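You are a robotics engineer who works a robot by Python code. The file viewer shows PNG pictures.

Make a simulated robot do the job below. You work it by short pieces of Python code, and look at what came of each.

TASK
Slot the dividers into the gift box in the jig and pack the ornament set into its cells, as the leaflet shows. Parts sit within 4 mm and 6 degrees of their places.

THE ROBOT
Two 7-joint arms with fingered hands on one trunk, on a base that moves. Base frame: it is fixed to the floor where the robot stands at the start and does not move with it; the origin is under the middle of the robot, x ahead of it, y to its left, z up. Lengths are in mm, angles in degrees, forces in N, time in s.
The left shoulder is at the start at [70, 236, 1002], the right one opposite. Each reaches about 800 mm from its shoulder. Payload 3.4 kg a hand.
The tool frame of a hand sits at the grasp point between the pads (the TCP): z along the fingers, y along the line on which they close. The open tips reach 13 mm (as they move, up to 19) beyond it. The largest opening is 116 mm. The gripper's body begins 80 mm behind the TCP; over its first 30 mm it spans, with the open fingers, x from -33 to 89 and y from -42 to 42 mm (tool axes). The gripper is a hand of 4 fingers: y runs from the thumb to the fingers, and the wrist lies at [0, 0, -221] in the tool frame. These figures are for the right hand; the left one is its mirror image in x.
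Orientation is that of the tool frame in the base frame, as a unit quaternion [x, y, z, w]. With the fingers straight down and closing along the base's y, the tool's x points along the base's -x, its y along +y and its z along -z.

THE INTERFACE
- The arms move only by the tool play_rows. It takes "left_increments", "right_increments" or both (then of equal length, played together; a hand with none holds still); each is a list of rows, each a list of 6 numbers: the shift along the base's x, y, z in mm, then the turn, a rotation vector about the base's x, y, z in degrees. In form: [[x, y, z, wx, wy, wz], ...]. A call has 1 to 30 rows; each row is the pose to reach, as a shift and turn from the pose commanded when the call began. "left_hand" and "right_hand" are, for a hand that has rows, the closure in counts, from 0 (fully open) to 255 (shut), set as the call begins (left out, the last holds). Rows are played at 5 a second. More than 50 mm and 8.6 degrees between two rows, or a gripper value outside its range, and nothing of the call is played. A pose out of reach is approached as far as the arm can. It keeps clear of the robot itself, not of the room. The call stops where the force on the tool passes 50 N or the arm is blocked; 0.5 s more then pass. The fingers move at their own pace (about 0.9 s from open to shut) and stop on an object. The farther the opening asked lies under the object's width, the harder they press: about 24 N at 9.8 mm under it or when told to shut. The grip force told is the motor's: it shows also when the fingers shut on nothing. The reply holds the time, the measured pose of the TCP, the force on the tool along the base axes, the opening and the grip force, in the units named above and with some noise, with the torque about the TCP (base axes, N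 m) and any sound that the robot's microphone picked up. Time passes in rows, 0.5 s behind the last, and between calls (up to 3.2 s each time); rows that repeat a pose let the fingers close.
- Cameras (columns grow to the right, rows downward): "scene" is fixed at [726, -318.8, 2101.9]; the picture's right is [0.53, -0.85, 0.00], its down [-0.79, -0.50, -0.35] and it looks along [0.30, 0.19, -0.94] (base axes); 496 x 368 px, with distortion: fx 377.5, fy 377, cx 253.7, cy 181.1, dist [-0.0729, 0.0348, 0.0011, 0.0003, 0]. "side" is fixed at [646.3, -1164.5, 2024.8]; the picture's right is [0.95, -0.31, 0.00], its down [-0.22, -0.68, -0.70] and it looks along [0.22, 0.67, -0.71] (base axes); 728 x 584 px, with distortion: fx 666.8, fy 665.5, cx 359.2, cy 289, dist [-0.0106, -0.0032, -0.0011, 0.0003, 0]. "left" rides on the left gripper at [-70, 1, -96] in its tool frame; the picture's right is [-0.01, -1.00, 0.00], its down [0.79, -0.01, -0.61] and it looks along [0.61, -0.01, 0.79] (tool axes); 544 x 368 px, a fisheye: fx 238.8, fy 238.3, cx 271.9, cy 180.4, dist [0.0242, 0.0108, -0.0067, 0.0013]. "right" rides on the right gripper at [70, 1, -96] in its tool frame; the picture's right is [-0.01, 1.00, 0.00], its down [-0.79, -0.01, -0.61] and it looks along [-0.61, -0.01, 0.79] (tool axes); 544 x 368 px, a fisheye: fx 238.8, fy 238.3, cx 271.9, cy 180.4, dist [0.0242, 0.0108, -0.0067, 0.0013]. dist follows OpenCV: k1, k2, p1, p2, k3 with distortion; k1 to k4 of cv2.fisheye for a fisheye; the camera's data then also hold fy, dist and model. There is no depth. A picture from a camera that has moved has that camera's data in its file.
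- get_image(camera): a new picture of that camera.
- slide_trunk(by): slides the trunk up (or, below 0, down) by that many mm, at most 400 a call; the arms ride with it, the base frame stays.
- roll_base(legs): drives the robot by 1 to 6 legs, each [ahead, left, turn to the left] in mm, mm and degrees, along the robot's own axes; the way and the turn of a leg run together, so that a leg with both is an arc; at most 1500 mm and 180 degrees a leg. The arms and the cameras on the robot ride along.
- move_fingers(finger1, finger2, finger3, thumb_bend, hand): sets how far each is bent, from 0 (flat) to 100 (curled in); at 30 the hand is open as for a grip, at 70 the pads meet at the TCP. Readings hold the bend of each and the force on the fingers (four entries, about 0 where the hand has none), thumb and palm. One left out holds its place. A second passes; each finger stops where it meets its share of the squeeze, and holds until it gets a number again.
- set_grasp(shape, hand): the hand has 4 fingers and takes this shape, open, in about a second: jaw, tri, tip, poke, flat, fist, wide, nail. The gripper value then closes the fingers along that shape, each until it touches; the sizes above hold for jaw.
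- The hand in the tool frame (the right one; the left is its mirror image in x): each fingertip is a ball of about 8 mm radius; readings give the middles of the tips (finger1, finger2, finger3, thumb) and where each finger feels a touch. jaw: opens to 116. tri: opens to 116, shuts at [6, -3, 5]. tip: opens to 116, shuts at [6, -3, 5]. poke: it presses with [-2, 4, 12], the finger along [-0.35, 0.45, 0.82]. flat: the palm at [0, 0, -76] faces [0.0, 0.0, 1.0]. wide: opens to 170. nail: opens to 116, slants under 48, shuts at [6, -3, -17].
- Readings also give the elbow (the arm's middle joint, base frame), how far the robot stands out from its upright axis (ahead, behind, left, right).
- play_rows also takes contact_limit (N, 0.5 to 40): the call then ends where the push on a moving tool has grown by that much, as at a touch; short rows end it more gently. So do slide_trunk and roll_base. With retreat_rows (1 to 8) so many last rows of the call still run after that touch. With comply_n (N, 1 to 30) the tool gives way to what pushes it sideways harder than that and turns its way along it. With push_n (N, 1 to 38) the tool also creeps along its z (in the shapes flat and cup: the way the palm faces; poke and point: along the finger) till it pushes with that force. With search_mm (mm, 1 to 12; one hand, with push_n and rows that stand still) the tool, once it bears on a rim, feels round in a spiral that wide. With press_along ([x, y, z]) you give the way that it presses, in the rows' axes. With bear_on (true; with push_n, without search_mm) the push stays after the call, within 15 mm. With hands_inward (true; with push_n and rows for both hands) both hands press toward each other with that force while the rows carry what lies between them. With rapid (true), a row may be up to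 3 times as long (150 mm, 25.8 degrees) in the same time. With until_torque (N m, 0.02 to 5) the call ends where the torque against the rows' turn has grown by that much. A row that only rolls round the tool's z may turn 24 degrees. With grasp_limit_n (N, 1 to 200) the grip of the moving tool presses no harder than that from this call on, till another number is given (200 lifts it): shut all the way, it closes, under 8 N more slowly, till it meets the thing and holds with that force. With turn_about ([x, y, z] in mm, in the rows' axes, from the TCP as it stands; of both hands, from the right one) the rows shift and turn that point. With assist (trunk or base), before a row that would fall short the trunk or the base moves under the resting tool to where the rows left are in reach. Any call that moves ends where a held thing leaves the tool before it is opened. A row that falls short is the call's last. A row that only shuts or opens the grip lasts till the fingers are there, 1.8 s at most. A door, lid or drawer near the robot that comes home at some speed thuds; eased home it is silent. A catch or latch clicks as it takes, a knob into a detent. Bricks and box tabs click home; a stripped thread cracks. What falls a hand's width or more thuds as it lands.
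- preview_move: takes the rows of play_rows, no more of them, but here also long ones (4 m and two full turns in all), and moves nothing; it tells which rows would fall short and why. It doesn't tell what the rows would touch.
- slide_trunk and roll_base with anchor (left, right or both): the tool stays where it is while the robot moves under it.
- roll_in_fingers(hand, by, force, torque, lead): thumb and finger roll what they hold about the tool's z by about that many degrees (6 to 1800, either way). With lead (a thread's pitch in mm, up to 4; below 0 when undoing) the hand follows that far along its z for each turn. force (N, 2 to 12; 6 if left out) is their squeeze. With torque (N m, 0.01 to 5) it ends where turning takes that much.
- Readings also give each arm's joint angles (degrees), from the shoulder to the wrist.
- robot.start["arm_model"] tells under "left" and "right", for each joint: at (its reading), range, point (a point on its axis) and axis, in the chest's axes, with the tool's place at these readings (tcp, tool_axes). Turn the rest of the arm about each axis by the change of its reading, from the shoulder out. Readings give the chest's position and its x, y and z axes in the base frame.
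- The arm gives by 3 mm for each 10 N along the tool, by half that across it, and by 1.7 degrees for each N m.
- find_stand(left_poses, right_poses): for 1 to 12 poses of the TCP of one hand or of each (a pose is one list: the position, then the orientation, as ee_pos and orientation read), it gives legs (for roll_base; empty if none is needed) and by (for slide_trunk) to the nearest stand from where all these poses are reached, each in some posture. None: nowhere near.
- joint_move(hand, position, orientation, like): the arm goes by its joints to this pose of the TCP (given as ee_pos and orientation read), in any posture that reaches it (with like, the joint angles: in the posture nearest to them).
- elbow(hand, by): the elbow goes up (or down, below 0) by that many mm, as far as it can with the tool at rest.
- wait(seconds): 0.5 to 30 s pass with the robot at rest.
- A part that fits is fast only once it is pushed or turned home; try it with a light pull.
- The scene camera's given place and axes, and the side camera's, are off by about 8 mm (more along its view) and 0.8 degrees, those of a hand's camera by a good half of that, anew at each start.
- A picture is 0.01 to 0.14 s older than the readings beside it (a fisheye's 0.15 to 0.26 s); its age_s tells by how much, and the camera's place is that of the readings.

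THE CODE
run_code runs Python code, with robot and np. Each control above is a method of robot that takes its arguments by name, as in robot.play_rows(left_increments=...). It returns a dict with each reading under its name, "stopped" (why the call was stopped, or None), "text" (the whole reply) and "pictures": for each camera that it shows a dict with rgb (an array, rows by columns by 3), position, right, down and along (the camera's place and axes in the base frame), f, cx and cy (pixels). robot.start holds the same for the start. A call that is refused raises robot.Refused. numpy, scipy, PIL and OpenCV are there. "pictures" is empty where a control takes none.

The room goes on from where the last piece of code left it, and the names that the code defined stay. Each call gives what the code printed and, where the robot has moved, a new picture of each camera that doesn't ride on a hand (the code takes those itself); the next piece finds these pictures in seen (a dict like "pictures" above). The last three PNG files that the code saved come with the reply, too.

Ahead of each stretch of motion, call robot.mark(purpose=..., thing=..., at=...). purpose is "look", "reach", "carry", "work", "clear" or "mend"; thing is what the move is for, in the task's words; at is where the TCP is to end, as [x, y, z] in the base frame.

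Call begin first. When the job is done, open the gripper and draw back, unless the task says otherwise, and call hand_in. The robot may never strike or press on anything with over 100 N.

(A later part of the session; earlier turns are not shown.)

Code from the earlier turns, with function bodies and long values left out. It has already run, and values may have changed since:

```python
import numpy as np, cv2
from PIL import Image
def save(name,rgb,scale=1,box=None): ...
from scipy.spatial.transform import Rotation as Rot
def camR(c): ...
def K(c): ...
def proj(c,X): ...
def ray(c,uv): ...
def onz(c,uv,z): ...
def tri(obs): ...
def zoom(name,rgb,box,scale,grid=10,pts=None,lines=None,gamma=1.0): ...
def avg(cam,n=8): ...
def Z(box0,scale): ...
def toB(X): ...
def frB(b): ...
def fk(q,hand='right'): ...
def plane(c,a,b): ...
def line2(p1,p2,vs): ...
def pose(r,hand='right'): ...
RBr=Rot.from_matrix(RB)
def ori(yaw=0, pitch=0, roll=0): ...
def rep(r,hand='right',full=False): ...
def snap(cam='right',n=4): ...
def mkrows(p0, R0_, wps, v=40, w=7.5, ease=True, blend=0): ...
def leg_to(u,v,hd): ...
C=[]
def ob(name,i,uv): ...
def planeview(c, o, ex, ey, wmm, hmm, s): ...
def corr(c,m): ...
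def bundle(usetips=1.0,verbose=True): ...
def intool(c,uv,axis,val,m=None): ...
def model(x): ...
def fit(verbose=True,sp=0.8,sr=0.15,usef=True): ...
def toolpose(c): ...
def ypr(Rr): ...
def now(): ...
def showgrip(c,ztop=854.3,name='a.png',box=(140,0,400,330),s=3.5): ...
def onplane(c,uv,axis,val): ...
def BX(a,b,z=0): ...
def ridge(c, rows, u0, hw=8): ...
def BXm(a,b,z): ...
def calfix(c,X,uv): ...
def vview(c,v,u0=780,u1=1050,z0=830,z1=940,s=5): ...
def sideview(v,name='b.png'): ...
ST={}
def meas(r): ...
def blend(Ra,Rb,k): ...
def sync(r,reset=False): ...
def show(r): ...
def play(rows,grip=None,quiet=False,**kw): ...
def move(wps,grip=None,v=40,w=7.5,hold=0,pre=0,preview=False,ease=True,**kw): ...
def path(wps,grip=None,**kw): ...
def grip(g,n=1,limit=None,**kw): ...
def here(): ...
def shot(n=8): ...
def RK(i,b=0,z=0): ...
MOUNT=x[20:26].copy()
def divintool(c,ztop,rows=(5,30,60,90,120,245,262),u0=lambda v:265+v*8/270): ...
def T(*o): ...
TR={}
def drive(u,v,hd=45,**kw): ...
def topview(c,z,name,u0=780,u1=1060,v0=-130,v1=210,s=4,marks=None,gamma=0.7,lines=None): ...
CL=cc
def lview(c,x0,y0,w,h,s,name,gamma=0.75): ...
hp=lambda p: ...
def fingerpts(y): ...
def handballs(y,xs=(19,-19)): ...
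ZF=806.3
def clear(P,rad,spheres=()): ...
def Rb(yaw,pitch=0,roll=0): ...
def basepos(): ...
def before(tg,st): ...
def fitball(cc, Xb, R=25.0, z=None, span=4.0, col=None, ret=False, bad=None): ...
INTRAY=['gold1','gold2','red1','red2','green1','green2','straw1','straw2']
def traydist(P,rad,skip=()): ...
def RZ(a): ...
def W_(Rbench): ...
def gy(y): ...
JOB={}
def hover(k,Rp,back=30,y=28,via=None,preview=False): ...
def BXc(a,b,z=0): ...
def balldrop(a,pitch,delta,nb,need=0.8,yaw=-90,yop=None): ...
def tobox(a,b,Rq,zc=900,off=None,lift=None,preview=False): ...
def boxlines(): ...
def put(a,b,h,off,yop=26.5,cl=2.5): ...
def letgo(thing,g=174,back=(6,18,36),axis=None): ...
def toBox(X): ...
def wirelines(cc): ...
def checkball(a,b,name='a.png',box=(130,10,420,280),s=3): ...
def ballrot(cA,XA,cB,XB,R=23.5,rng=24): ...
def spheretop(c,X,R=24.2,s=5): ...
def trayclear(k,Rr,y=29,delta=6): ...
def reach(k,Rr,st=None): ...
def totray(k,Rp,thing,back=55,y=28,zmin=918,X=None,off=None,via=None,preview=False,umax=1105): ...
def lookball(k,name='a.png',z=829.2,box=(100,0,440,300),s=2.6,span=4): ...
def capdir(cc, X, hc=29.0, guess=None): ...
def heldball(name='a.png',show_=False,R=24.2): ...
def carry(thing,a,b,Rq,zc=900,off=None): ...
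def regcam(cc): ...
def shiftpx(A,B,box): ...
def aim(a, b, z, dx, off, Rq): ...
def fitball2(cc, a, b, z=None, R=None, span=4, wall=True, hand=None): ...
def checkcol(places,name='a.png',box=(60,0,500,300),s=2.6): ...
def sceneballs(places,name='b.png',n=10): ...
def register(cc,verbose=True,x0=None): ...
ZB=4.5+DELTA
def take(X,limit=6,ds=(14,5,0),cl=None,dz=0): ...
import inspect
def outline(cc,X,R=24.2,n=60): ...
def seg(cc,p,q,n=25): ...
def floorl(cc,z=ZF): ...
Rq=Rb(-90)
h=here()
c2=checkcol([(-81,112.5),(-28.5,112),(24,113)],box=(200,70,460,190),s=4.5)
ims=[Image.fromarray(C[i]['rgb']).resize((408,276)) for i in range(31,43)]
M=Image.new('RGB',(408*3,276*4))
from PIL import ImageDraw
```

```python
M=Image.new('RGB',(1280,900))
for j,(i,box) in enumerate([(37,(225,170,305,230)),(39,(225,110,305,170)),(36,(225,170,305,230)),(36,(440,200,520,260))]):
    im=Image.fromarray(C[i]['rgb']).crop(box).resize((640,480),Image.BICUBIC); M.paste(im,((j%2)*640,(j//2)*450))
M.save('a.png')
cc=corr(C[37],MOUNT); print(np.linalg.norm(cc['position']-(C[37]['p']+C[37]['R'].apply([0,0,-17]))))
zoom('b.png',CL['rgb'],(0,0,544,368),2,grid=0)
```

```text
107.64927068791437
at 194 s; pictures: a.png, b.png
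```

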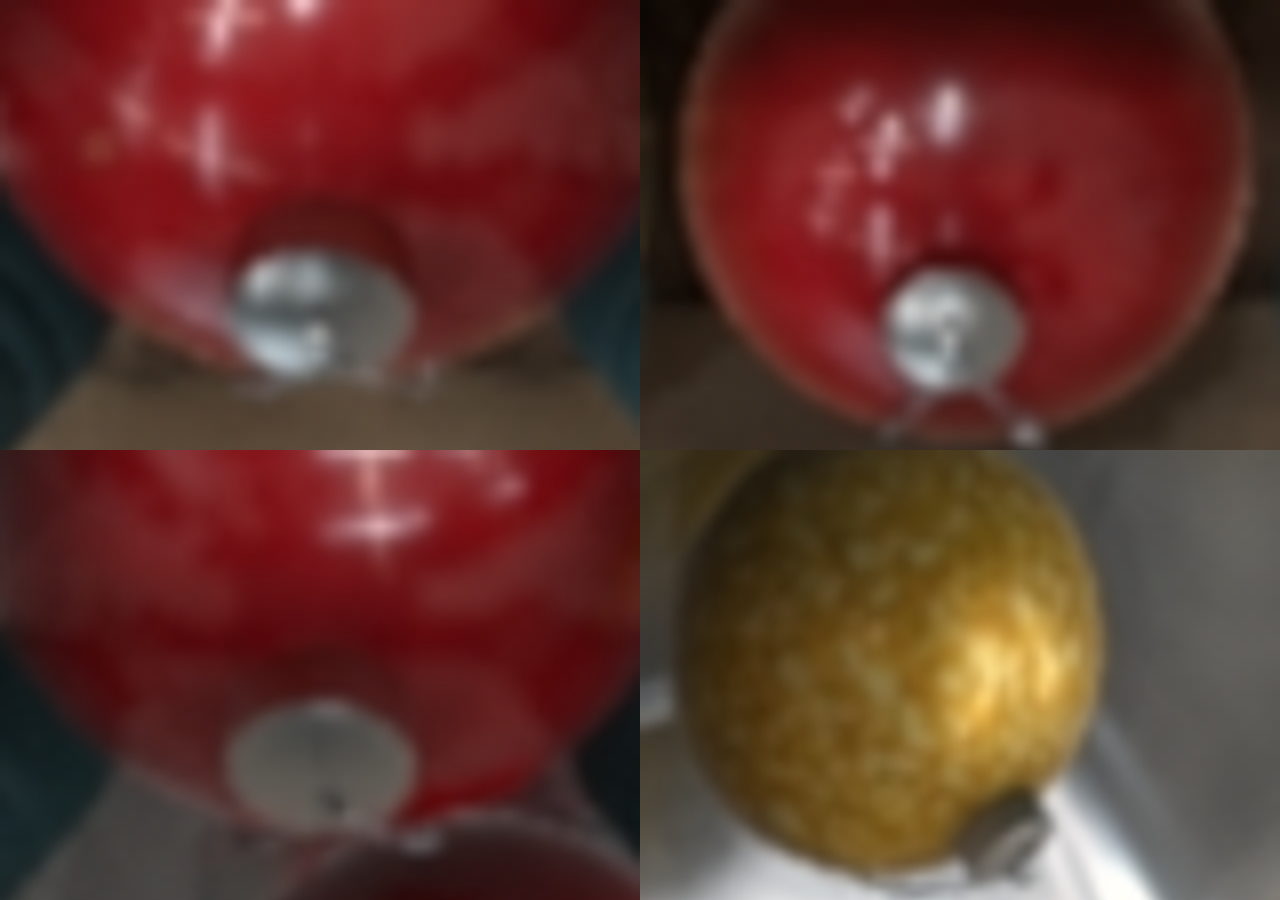

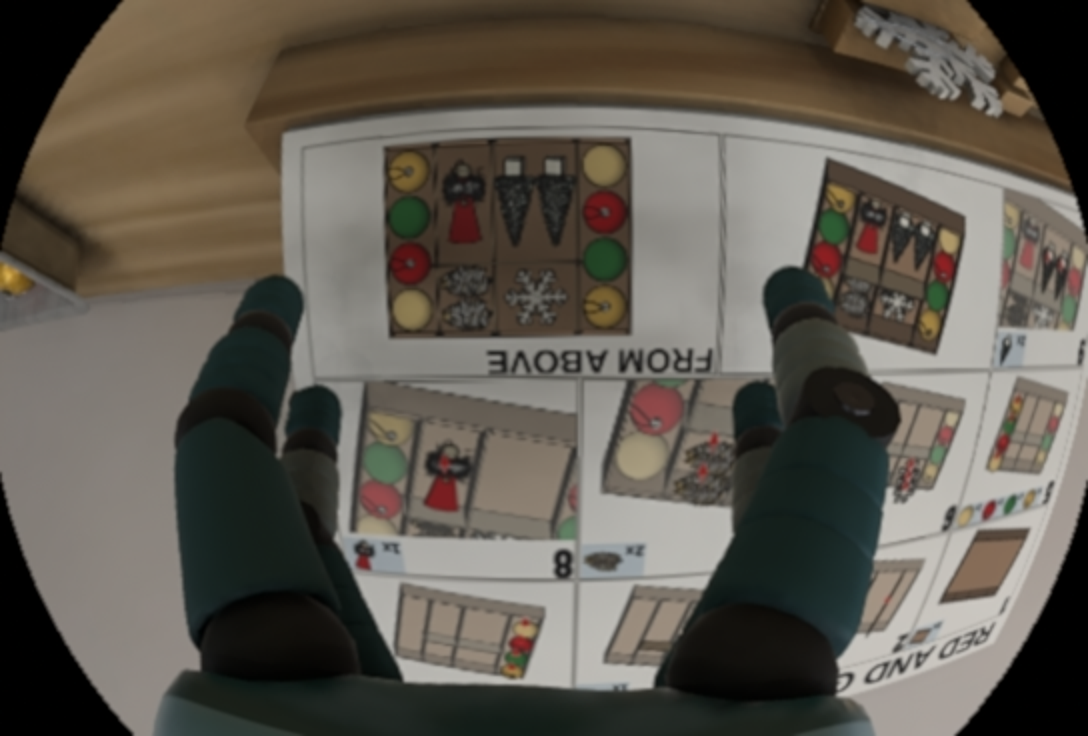

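```python
for p in (10,14,18,22,26,30):
    print('pitch',p,'drop',[balldrop(a,p,3,[23.5]) for a in (80,82,83)],end=' | ')
    for k,psi in (('gold1',10),('gold2',35)):
        Rp=RZ(psi+90)*Rb(-90,p); print(k,'clear',np.round(trayclear(k,Rp,28,3),1),'reach',reach(k,Rp),end='; ')
    print()
for p in (-14,-18,-22):
    print('pitch',p,'drop',[balldrop(a,p,3,[]) for a in (-80,-82,-83)],end=' | ')
    for k,psi in (('gold1',10),('gold2',35)):
        Rp=RZ(psi+90)*Rb(-90,p); print(k,'clear',np.round(trayclear(k,Rp,28,3),1),'reach',reach(k,Rp),end='; ')
    print()
print(INTRAY); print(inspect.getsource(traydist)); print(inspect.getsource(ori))
```

```text
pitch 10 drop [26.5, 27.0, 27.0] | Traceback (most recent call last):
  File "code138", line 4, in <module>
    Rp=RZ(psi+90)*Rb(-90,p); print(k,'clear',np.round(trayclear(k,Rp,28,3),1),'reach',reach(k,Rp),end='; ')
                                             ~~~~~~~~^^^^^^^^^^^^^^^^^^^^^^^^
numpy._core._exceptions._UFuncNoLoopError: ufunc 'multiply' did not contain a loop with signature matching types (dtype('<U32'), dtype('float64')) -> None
at 194 s; pictures: none, as the robot has not moved
```

```python
print(INTRAY)
for p in (14,18,22,26,30):
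    print('pitch',p,'drop',[balldrop(a,p,3,[23.5]) for a in (80,82,83)],end=' | ')
    for k,psi in (('gold1',10),('gold2',35)):
        Rp=RZ(psi+90)*Rb(-90,p); print(k,'clear',trayclear(k,Rp,28,3),'reach',reach(k,Rp),end='; ')
    print()
for p in (-14,-18,-22):
    print('pitch',p,'drop',[balldrop(a,p,3,[]) for a in (-80,-82,-83)],end=' | ')
    for k,psi in (('gold1',10),('gold2',35)):
        Rp=RZ(psi+90)*Rb(-90,p); print(k,'clear',trayclear(k,Rp,28,3),'reach',reach(k,Rp),end='; ')
    print()
```

```text
['gold1', 'gold2', 'red1', 'green2', 'straw2']
pitch 14 drop [24.5, 25.0, 25.5] | gold1 clear ('gold2', -7.8) reach 579; gold2 clear ('red1', 0.8) reach 598; 
pitch 18 drop [22.5, 23.5, 23.5] | gold1 clear ('gold2', -12.4) reach 582; gold2 clear ('red1', -2.6) reach 609; 
pitch 22 drop [21.0, 21.5, 22.0] | gold1 clear ('gold2', -16.8) reach 585; gold2 clear ('red1', -5.5) reach 619; 
pitch 26 drop [24.5, 24.0, 24.0] | gold1 clear ('gold2', -21.0) reach 589; gold2 clear ('red1', -7.9) reach 630; 
pitch 30 drop [28.0, 27.5, 27.5] | gold1 clear ('gold2', -24.7) reach 593; gold2 clear ('red1', -9.6) reach 641; 
pitch -14 drop [24.5, 25.0, 25.5] | gold1 clear ('wall2', -6.7) reach 577; gold2 clear ('gold1', 0.0) reach 537; 
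pitch -18 drop [22.5, 23.5, 23.5] | gold1 clear ('wall2', -9.8) reach 579; gold2 clear ('gold1', -2.1) reach 530; 
pitch -22 drop [20.5, 21.5, 22.0] | gold1 clear ('wall2', -10.3) reach 581; gold2 clear ('gold1', -4.0) reach 525;
at 194 s; pictures: none, as the robot has not moved
```

```python
Rp=RZ(100)*Rb(-90,5); print(trayclear('gold1',Rp,28,3),reach('gold1',Rp,(514,-622)),ypr(W_(Rp)))
TRAYST=(514,-622)
totray('gold1',Rp,'gold bauble, left column',preview=True)
r=totray('gold1',Rp,'gold bauble, left column')
hover('gold1',Rp,preview=True)
```

```text
('gold2', 2.6) 565 [9.96, -0.87, 4.92]
15 every row is in reach
right fingertips at the last pose, as now bent (base frame): [[1082.0, 133.0, 915.0], [1117.0, 148.0, 915.0], [1126.0, 128.0, 912.0], [1091.0, 113.0, 912.0]]
t 201.1 stop None | est [1214.9 -663.8  919. ] [10.34, -1.23, 4.88] meas [1214.9 -663.8  919. ] F [-0.3  0.8 -1.3] M [-0.01, -0.01, -0.03] gap 39.7 grip 0.0 ff [0.1, 0.0, 0.1, 0.0, 0.1, 0.0]
   tips [[19.1, 28.3, 5.1], [-18.6, 28.5, 4.7], [-19.3, -28.1, 5.1], [18.2, -27.9, 5.2]] q [82.3, 80.9, -82.7, 77.2, 93.4, -86.9, -58.8] chest 1150.3 base [ 516.3 -611.9] 45.6
4 every row is in reach
right fingertips at the last pose, as now bent (base frame): [[1375.0, -348.0, 865.0], [1410.0, -333.0, 865.0], [1432.0, -384.0, 860.0], [1397.0, -399.0, 860.0]]
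at 201 s; pictures: scene, side
```

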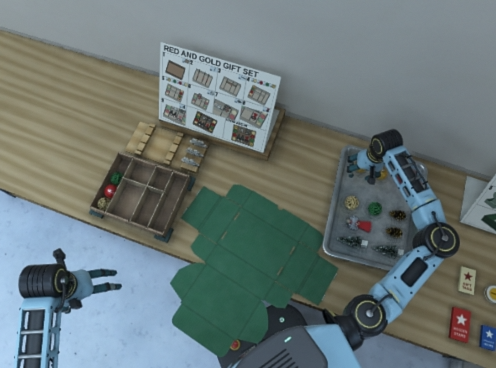

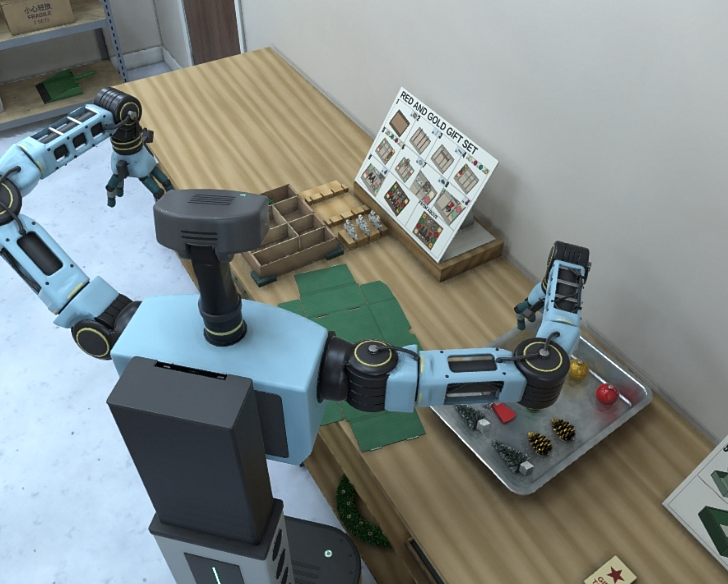

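```python
tg=TR['gold1']-Rp.apply([0,0,ZB+30])
r=hover('gold1',Rp,via=[(tg+[-12,0,28],None)])
```

```text
t 203.0 stop None | est [1282.2 -680.9  868.6] [9.96, -0.71, 5.04] meas [1281.9 -681.1  869.1] F [-0.9 -0.2 -0.5] M [-0.01, 0.02, 0.04] gap 39.7 grip 0.0 ff [0.0, 0.0, 0.0, 0.0, 0.1, 0.0]
   tips [[19.1, 28.3, 5.1], [-18.6, 28.5, 4.7], [-19.3, -28.1, 5.1], [18.2, -27.9, 5.2]] q [77.2, 66.4, -82.2, 45.9, 93.9, -82.0, -75.9] chest 1150.3 base [ 516.3 -611.9] 45.6
at 203 s; pictures: scene, side
```

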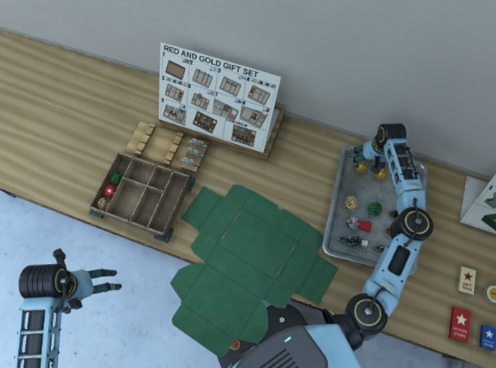

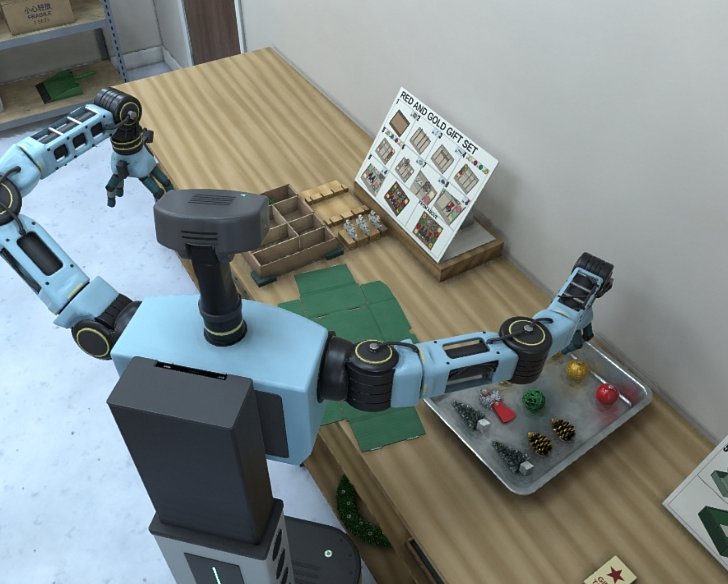

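```python
X=lookball('gold1')
cc=corr(C[-1],MOUNT)
zoom('b.png',C[-1]['rgb'],(215,110,335,230),7,grid=10,gamma=0.8,lines=[proj(cc,frB([X+[0,0,24],X+[0,0,29]])),outline(cc,X)])
```

```text
shot 51
   ball [1283.1 -675.2  829.2] R 24.8 inliers 77 of 83
   shift [0.5 1.4 0. ] in tool [-1.7  1.9 39.7]
at 203 s; pictures: a.png, b.png
```

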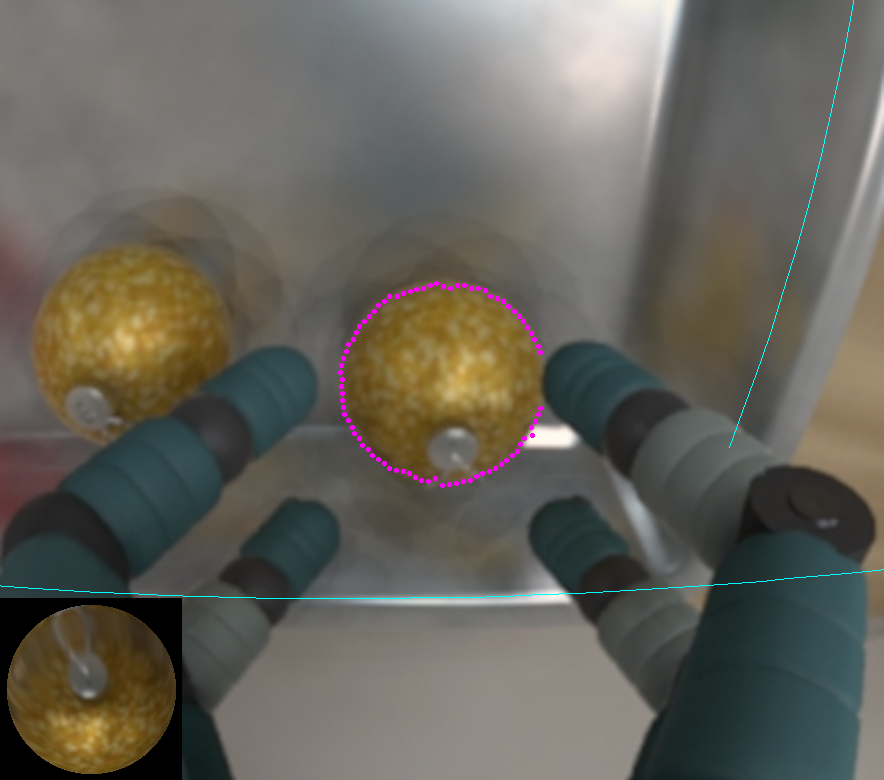

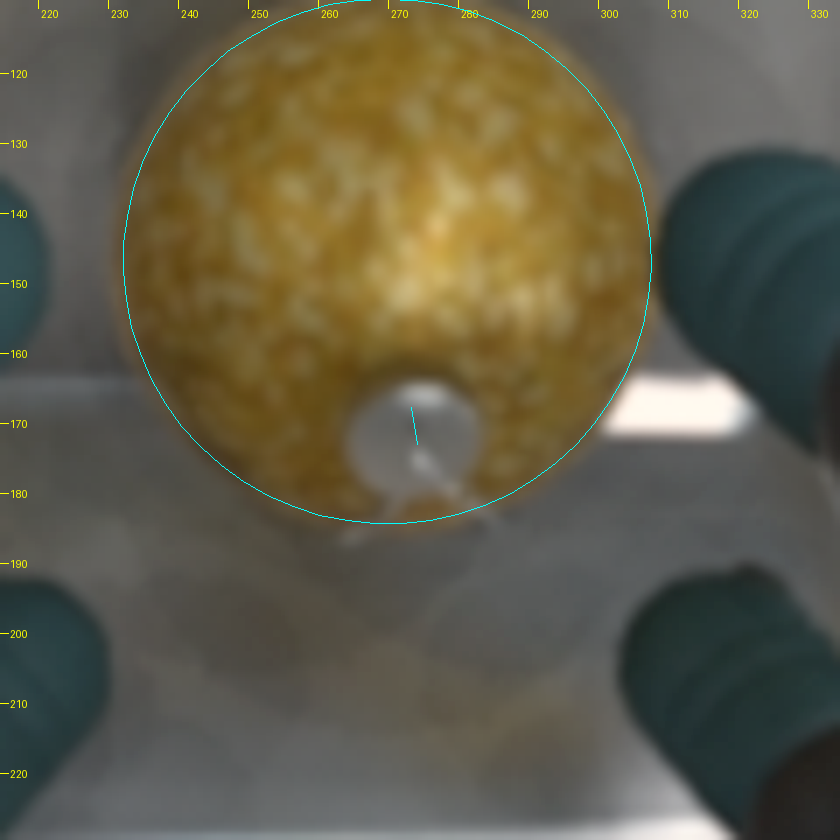

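```python
X=fitball(cc,X,R=24.5)
r=take(X,cl=4)
```

```text
ball [1282.2 -675.5  830.9] R 24.5 inliers 77 of 83
t 205.8 stop None | est [1282.  -675.2  837.3] [9.97, -0.74, 5.01] meas [1281.8 -675.   837.2] F [-0.4  0.4  0.3] M [-0.01, 0.01, 0.0] gap 32.9 grip 6.1 ff [4.7, 4.7, 4.6, 0.0, 4.5, 0.0]
   tips [[19.3, 23.7, 4.1], [-19.8, 25.2, 4.4], [-18.7, -23.7, 4.7], [18.8, -23.3, 4.1]] q [73.3, 63.5, -81.8, 42.6, 95.0, -78.5, -76.9] chest 1150.3 base [ 516.3 -611.9] 45.6
   front 23.5 rear 24.4  x off -0.6  y off 0.5  touch below tips 0.7
at 206 s; pictures: scene, side
```

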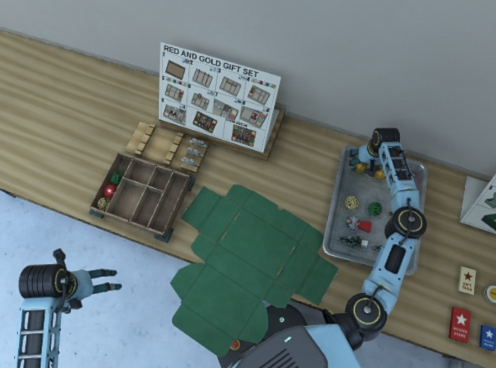

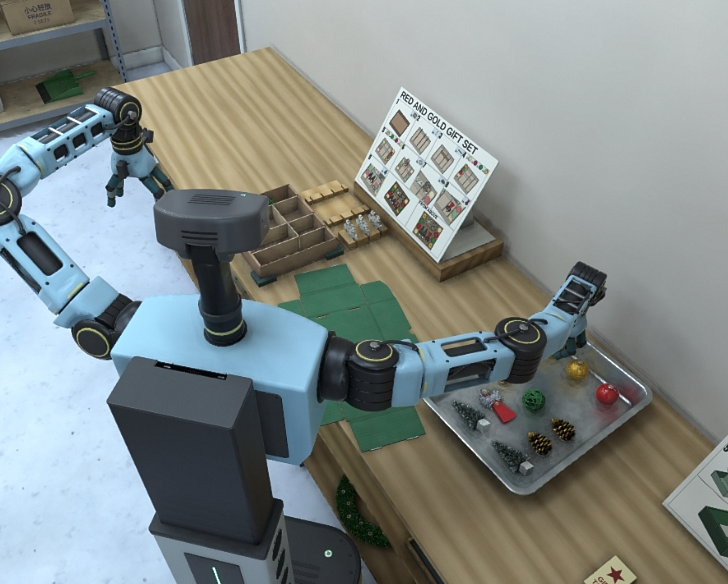

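```python
Rq=RZ(-3)*Rb(-90,5)
r=carry('gold bauble, left column',79,112.4,Rq,zc=912,off=[-0.6,0.5,6.5])
```

```text
t 214.0 stop None | est [1008.3  140.8  916.5] [-94.34, 4.82, -0.4] meas [1008.3  140.8  916.5] F [ 0.7 -0.3 -0.4] M [0.02, -0.0, -0.01] gap 32.7 grip 5.9 ff [5.3, 5.4, 6.4, 0.0, 5.3, 0.0]
   tips [[19.3, 23.7, 4.1], [-18.5, 24.1, 3.1], [-19.6, -22.6, 5.3], [17.4, -23.7, 3.5]] q [86.5, 43.3, -86.0, 76.7, 82.3, -90.1, 81.9] chest 1146.5 base [405.8 -64.6] 44.6
at 214 s; pictures: scene, side
```

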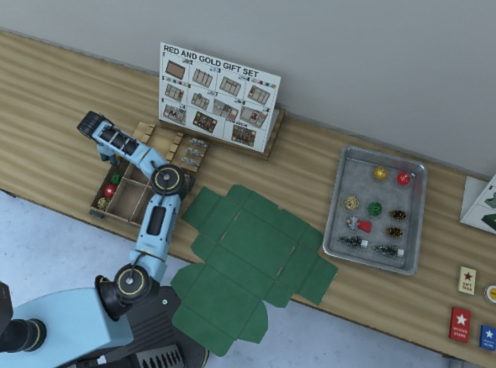

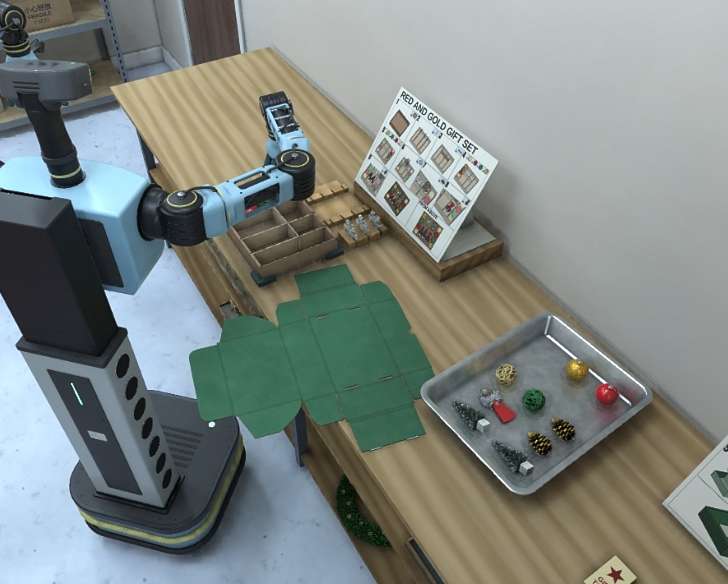

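```python
off=np.array([-0.6,0.5,6.5])
tg=BXc(80.5,112.0,873)-Rq.apply(off)
r=move([(tg+[0,0,18],W_(Rq)),(tg,W_(Rq))],v=25)
```

```text
t 215.1 stop None | est [996.2 153.5 881.9] [-92.92, 5.2, -0.21] meas [996.2 153.6 882.6] F [-0.3  0.6 -0.7] M [-0.01, 0.03, 0.0] gap 32.7 grip 5.8 ff [5.4, 5.5, 6.5, 0.0, 5.1, 0.0]
   tips [[19.3, 23.7, 4.1], [-18.5, 24.1, 3.1], [-19.6, -22.6, 5.3], [17.4, -23.7, 3.5]] q [82.9, 41.2, -86.9, 76.9, 79.9, -86.4, 83.2] chest 1146.5 base [405.8 -64.6] 44.5
at 215 s; pictures: scene, side
```

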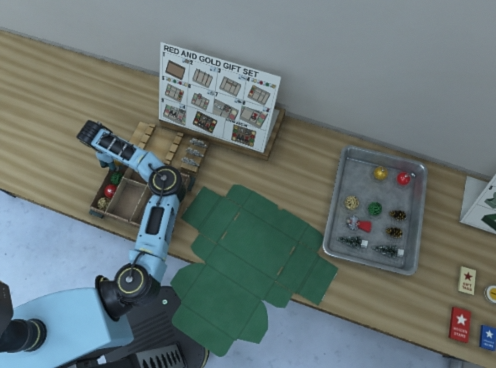

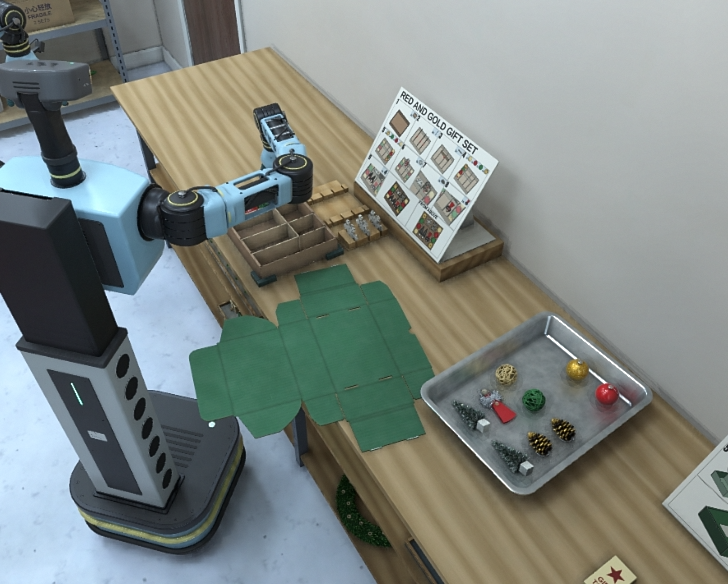

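```python
t=heldball('a.png',False,R=24.5)
c=C[-1]; cc=corr(c,MOUNT); c2,dx=regcam(cc)
X=toB(c['p']+c['R'].apply(t)); print('ball in box',toBox(X-[dx[0],dx[1],dx[3]]))
zoom('a.png',c['rgb'],(215,120,335,240),7,grid=10,gamma=0.8,lines=[proj(cc,frB([X+[0,0,24],X+[0,0,29]])),outline(cc,X,24.5)])
zoom('b.png',c['rgb'],(0,0,544,368),2,grid=0,gamma=0.8,lines=wirelines(c2)+[outline(c2,BXc(a,b,830.5)) for a,b in ((-29,111),(23.3,114))])
```

```text
shot 52
   ball [997.2 153.2 875.5] R 24.5 inliers 48 of 56
   held in tool [-0.2  0.5  6.5]
   register: da,db,dyaw,dz [0.0, -2.26, 0.01, -1.15] {'a-108': (37, -0.0), 'a29': (24, 0.3), 'a108': (46, -0.0), 'b81': (15, 0.0)}
ball in box [ 80.6 115.  876.6]
at 215 s; pictures: a.png, b.png
```

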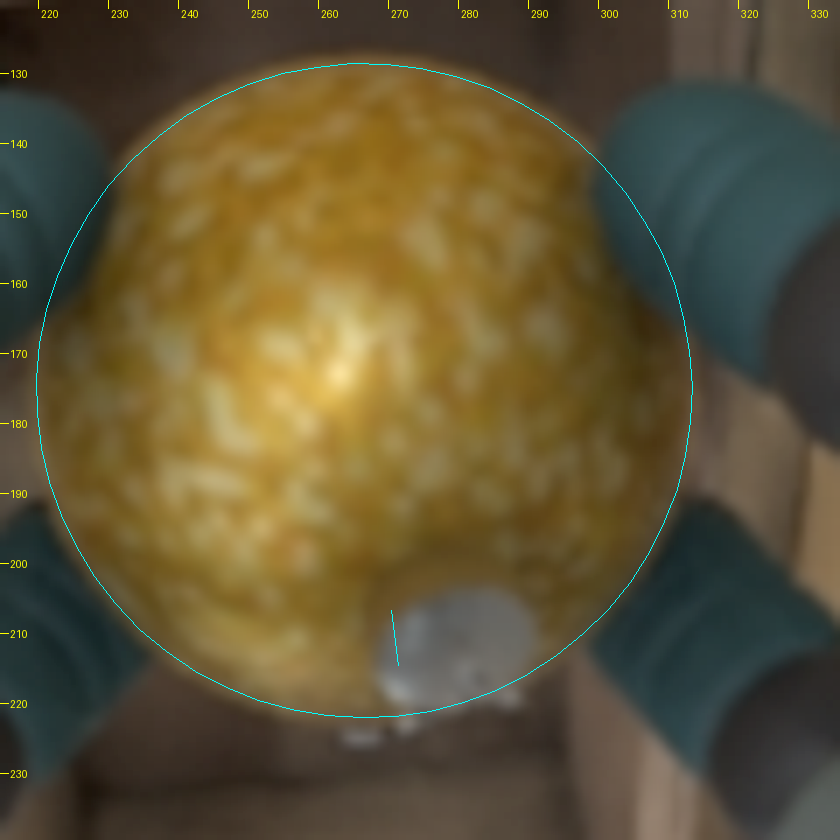

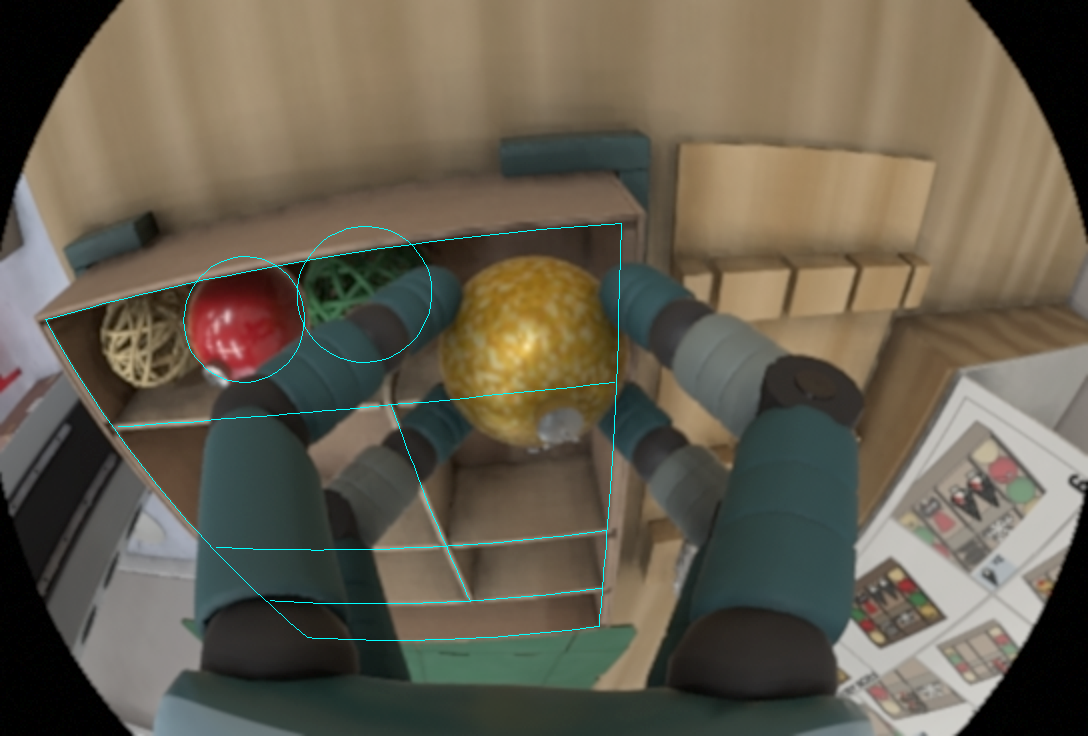

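```python
def capdir(cc,X,px,r=28.6):
    cp=toB(cc['position']); d=toB(ray(cc,np.array([px],float)))[0]; d/=np.linalg.norm(d); q=cp-X
    bq=q@d; s=-bq-np.sqrt(bq*bq-(q@q-r*r)); n=(q+d*s)/r
    print('   cap tilt toward u %.1f, toward v %.1f'%(np.degrees(np.arcsin(n[0])),np.degrees(np.arcsin(n[1])))); return n
capdir(corr(C[51],MOUNT),TR['gold1'],(273.5,172.5))
n=capdir(cc,X,(279.5,212))
Rc=Rot.align_vectors([[0,0,1]],[n])[0]
Rnow=RBr.inv()*c['R']; Rq=Rc*Rnow; print(ypr(W_(Rq)))
off=t.copy(); Hh=handballs(27.0)
for h in np.arange(20,32,1.):
    P=np.array([82.3,112.2,ZF+24.3+h])+Rq.apply(Hh[:,:3]-off); print(h,round(clear(P,Hh[:,3]),1),round(clear(P,Hh[:,3],[np.array([23.3,114,830.5,24.3])]),1),end=' | ')
```

```text
cap tilt toward u -0.5, toward v -0.8
   cap tilt toward u 7.3, toward v 0.8
[-92.89, 12.49, 0.59]
20.0 -6.0 -6.0 | 21.0 -5.2 -5.2 | 22.0 -4.2 -4.2 | 23.0 -3.3 -3.3 | 24.0 -2.3 -2.3 | 25.0 -1.3 -1.3 | 26.0 -0.3 -0.3 | 27.0 0.6 0.6 | 28.0 0.6 0.6 | 29.0 0.7 0.7 | 30.0 0.7 0.7 | 31.0 0.8 0.8 |
at 215 s; pictures: none, as the robot has not moved
```

```python
Rq=Rb(-92,12.4,0.6); JOB['Rq']=Rq
tg=aim(82.0,112.2,ZF+24.3+27.5,dx,off,Rq); print(tg,here())
r=path([(tg+[0,0,10],W_(Rb(-92.5,9.5,0.3))),(tg+[0,0,4],W_(Rq)),(tg,W_(Rq))],contact_limit=2.5)
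```

```text
[996.7 150.5 862.9] [996.1 153.4 881. ]
t 216.4 stop None | est [997.2 151.  862.5] [-91.99, 12.26, 0.66] meas [997.3 151.1 862.4] F [ 0.3 -0.3 -0.6] M [0.01, -0.01, 0.0] gap 32.7 grip 6.2 ff [5.5, 5.5, 6.6, 0.0, 5.1, 0.0]
   tips [[19.3, 23.7, 4.1], [-18.5, 24.1, 3.1], [-19.6, -22.6, 5.3], [17.4, -23.7, 3.5]] q [81.4, 43.2, -89.3, 83.7, 72.0, -82.4, 88.7] chest 1146.5 base [405.8 -64.6] 44.5
at 216 s; pictures: scene, side
```

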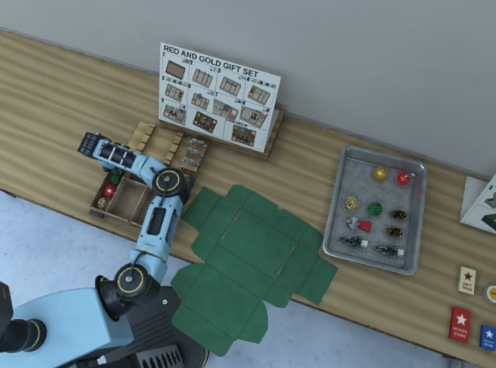

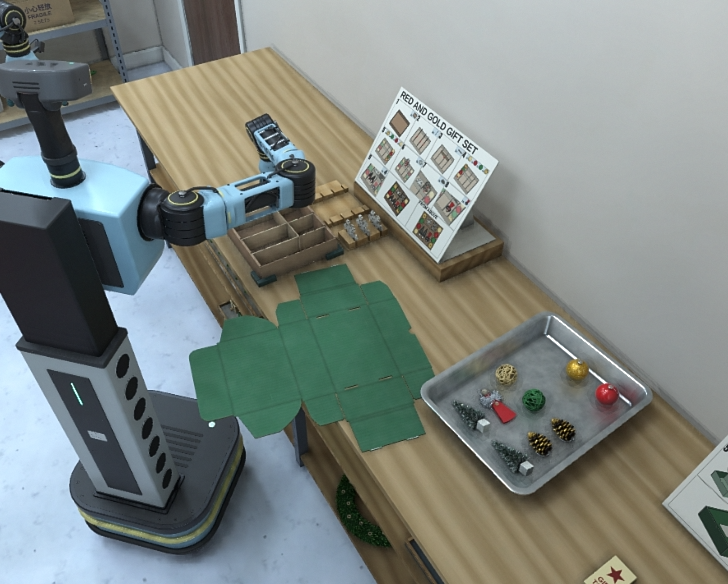

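```python
t=heldball('a.png',False,R=24.5)
c=C[-1]; cc=corr(c,MOUNT); c2,dx=regcam(cc)
X=toB(c['p']+c['R'].apply(off)); print('ball in box',toBox(X-[dx[0],dx[1],dx[3]]))
capdir(cc,X,(279.5,212))
zoom('b.png',c['rgb'],(60,60,460,330),3,grid=0,gamma=0.8,lines=wirelines(c2))
```

```text
shot 53
   ball [999.  150.6 856.3] R 24.5 inliers 43 of 55
   held in tool [-0.4  0.5  6.5]
   register: da,db,dyaw,dz [-0.19, -2.6, -0.06, 0.15] {'a-108': (29, -0.0), 'a29': (27, 0.4), 'a108': (53, -0.1), 'b81': (19, 0.1)}
ball in box [ 82.6 112.9 856.2]
   cap tilt toward u 0.2, toward v 0.1
at 216 s; pictures: b.png
```

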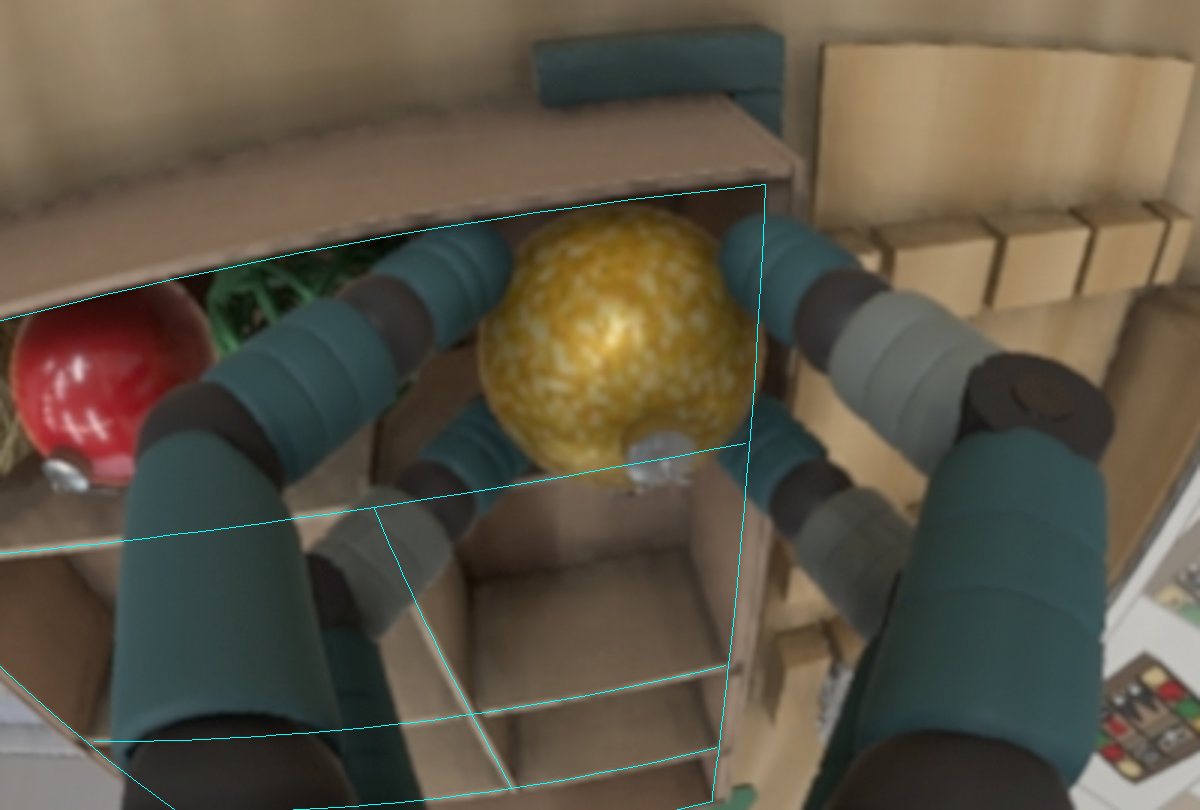

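```python
h=here()+[-0.6,0,0]
robot.mark(purpose='clear',thing='gold bauble, left column',at=frB(h+[-3,0,22]).tolist())
r=path([(h,ST['cR'])]*3+[(h+[-1,0,8],ST['cR']),(h+[-4,0,22],ST['cR'])],grip=162)
robot.mark(purpose='mend',thing='green ball, left column',at=frB(BXc(27,112,857)).tolist())
Rq=Rb(-90)
r=move([(aim(24,111.8,902,dx,np.zeros(3),Rq),W_(Rq))],grip=gy(12))
```

```text
t 218.6 stop None | est [993.3 152.1 885.6] [-92.03, 12.24, 0.67] meas [993.7 152.7 886.1] F [-0.7  0.3 -1.1] M [0.01, 0.02, 0.02] gap 43.0 grip 0.1 ff [0.0, 0.0, 0.0, 0.0, 0.0, 0.1]
   tips [[19.0, 28.9, 3.3], [-18.6, 29.3, 4.5], [-18.8, -28.7, 4.8], [19.1, -28.8, 3.4]] q [83.1, 43.6, -87.9, 85.1, 73.0, -85.3, 88.8] chest 1146.5 base [405.8 -64.6] 44.6
t 219.8 stop None | est [939.2 148.4 902. ] [-90.06, 0.01, -0.12] meas [938.9 148.1 902.3] F [ 0.3 -0.5 -1.1] M [-0.01, 0.01, 0.01] gap 10.5 grip 0.1 ff [0.0, 0.0, 0.0, 0.0, 0.1, 0.0]
   tips [[19.2, 11.9, 4.2], [-19.3, 11.1, 4.4], [-18.2, -9.6, 4.9], [19.3, -12.1, 3.7]] q [84.2, 44.1, -85.7, 87.3, 85.7, -90.1, 87.6] chest 1145.8 base [405.8 -64.6] 44.5
at 220 s; pictures: scene, side
```

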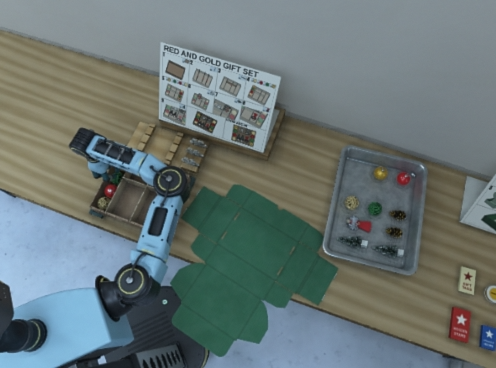

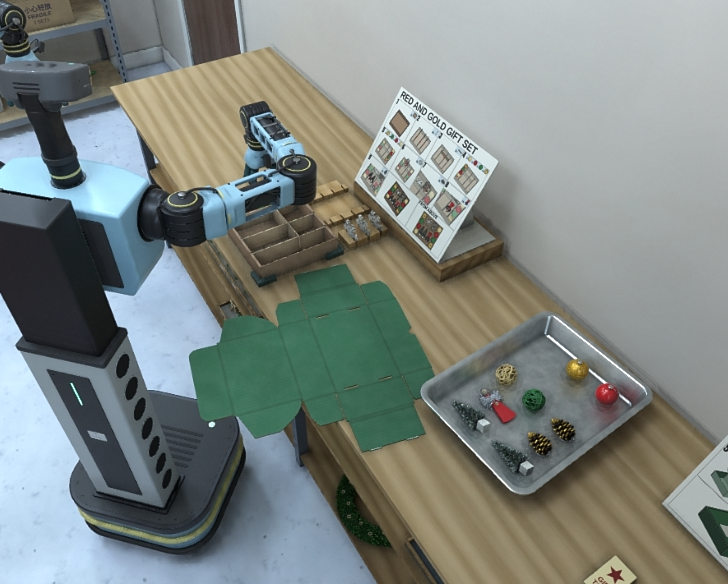

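```python
c=shot(6); c2,dx=regcam(corr(c,MOUNT))
for a,b in ((-80.5,112.4),(-29,111),(81,112.4)): fitball2(c2,a,b,R=24.4)
zoom('b.png',c['rgb'],(70,70,440,200),3.5,grid=10,gamma=0.7,lines=[outline(c2,BXc(a,112.4,830.6),24.4) for a in (-81,-27,27,81)]+[proj(c2,frB([BXc(a,112.4,830.6+z) for z in (24,28.6)])) for a in (-27,81)])
```

```text
shot 54
   register: da,db,dyaw,dz [0.91, -0.77, 0.03, 2.63] {'a-108': (21, 0.0), 'a29': (27, 0.1), 'a108': (16, -0.1), 'b81': (15, -0.1)}
   ball [838.6 153.1 830.5] R 24.3 inliers 30 of 53
   in box [-78.  112.5] inliers 27 of 49 wanted -80.5 112.4
   ball [888.1 148.7 830.5] R 23.5 inliers 40 of 59
   in box [-28.3 106.4] inliers 29 of 42 wanted -29 111
   ball [996.7 154.2 830.5] R 23.5 inliers 52 of 76
   in box [ 79.5 114.8] inliers 36 of 62 wanted 81 112.4
at 220 s; pictures: b.png
```

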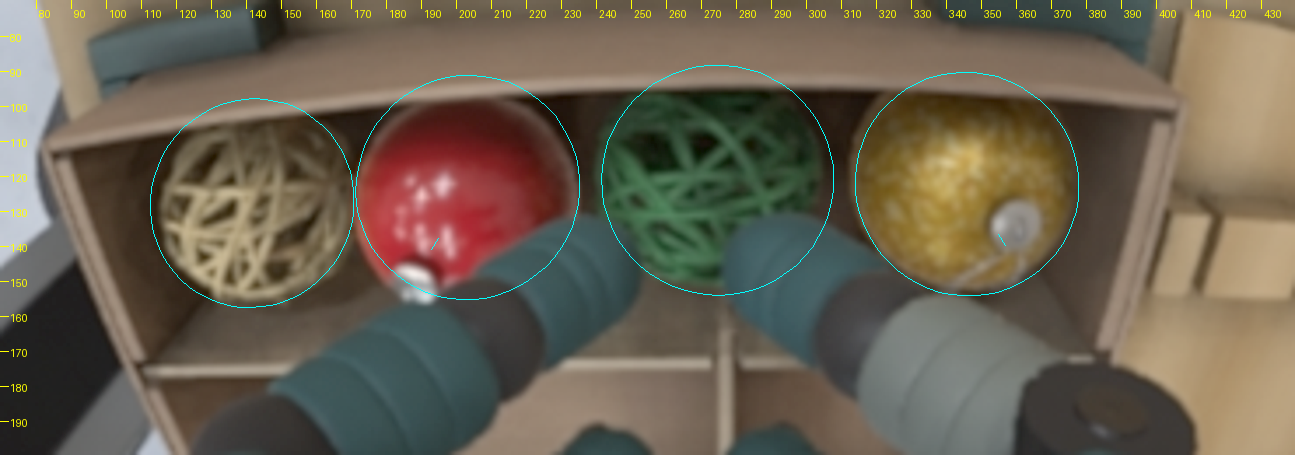

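```python
RC={i:regcam(corr(C[i],MOUNT))[0] for i in (50,52,53,54)}
def tile(items,name,s=7,half=45,gamma=0.6,cols=2):
    W=int(2*half*s); M=Image.new('RGB',(W*cols,W*((len(items)+cols-1)//cols)))
    for j,(cc,X,L) in enumerate(items):
        u0,v0=np.round(proj(cc,frB([X]))[0]).astype(int)
        zoom('_t.png',cc['rgb'],(u0-half,v0-half,u0+half,v0+half),s,grid=10,gamma=gamma,lines=L); M.paste(Image.open('_t.png'),((j%cols)*W,(j//cols)*W))
    import os; os.remove('_t.png'); M.save(name)
Xr=BXc(-28.3,110,830.6)
tile([(RC[i],Xr,[outline(RC[i],Xr,24.4),proj(RC[i],frB([Xr+[0,0,24],Xr+[0,0,28.6]]))]) for i in (50,52,53,54)],'a.png',s=6.5)
Xg=BXc(80,113.5,830.6)
tile([(RC[54],Xg,[outline(RC[54],Xg,24.4),proj(RC[54],frB([Xg+[0,0,24],Xg+[0,0,28.6]]))])],'b.png',s=9,cols=1)
```

```text
register: da,db,dyaw,dz [1.94, -0.52, 0.17, 2.68] {'a-108': (51, -0.0), 'a108': (44, 0.0), 'b81': (29, -0.0)}
   register: da,db,dyaw,dz [0.0, -2.26, 0.01, -1.15] {'a-108': (37, -0.0), 'a29': (24, 0.3), 'a108': (46, -0.0), 'b81': (15, 0.0)}
   register: da,db,dyaw,dz [-0.19, -2.6, -0.06, 0.15] {'a-108': (29, -0.0), 'a29': (27, 0.4), 'a108': (53, -0.1), 'b81': (19, 0.1)}
   register: da,db,dyaw,dz [0.91, -0.77, 0.03, 2.63] {'a-108': (21, 0.0), 'a29': (27, 0.1), 'a108': (16, -0.1), 'b81': (15, -0.1)}
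at 220 s; pictures: a.png, b.png
```

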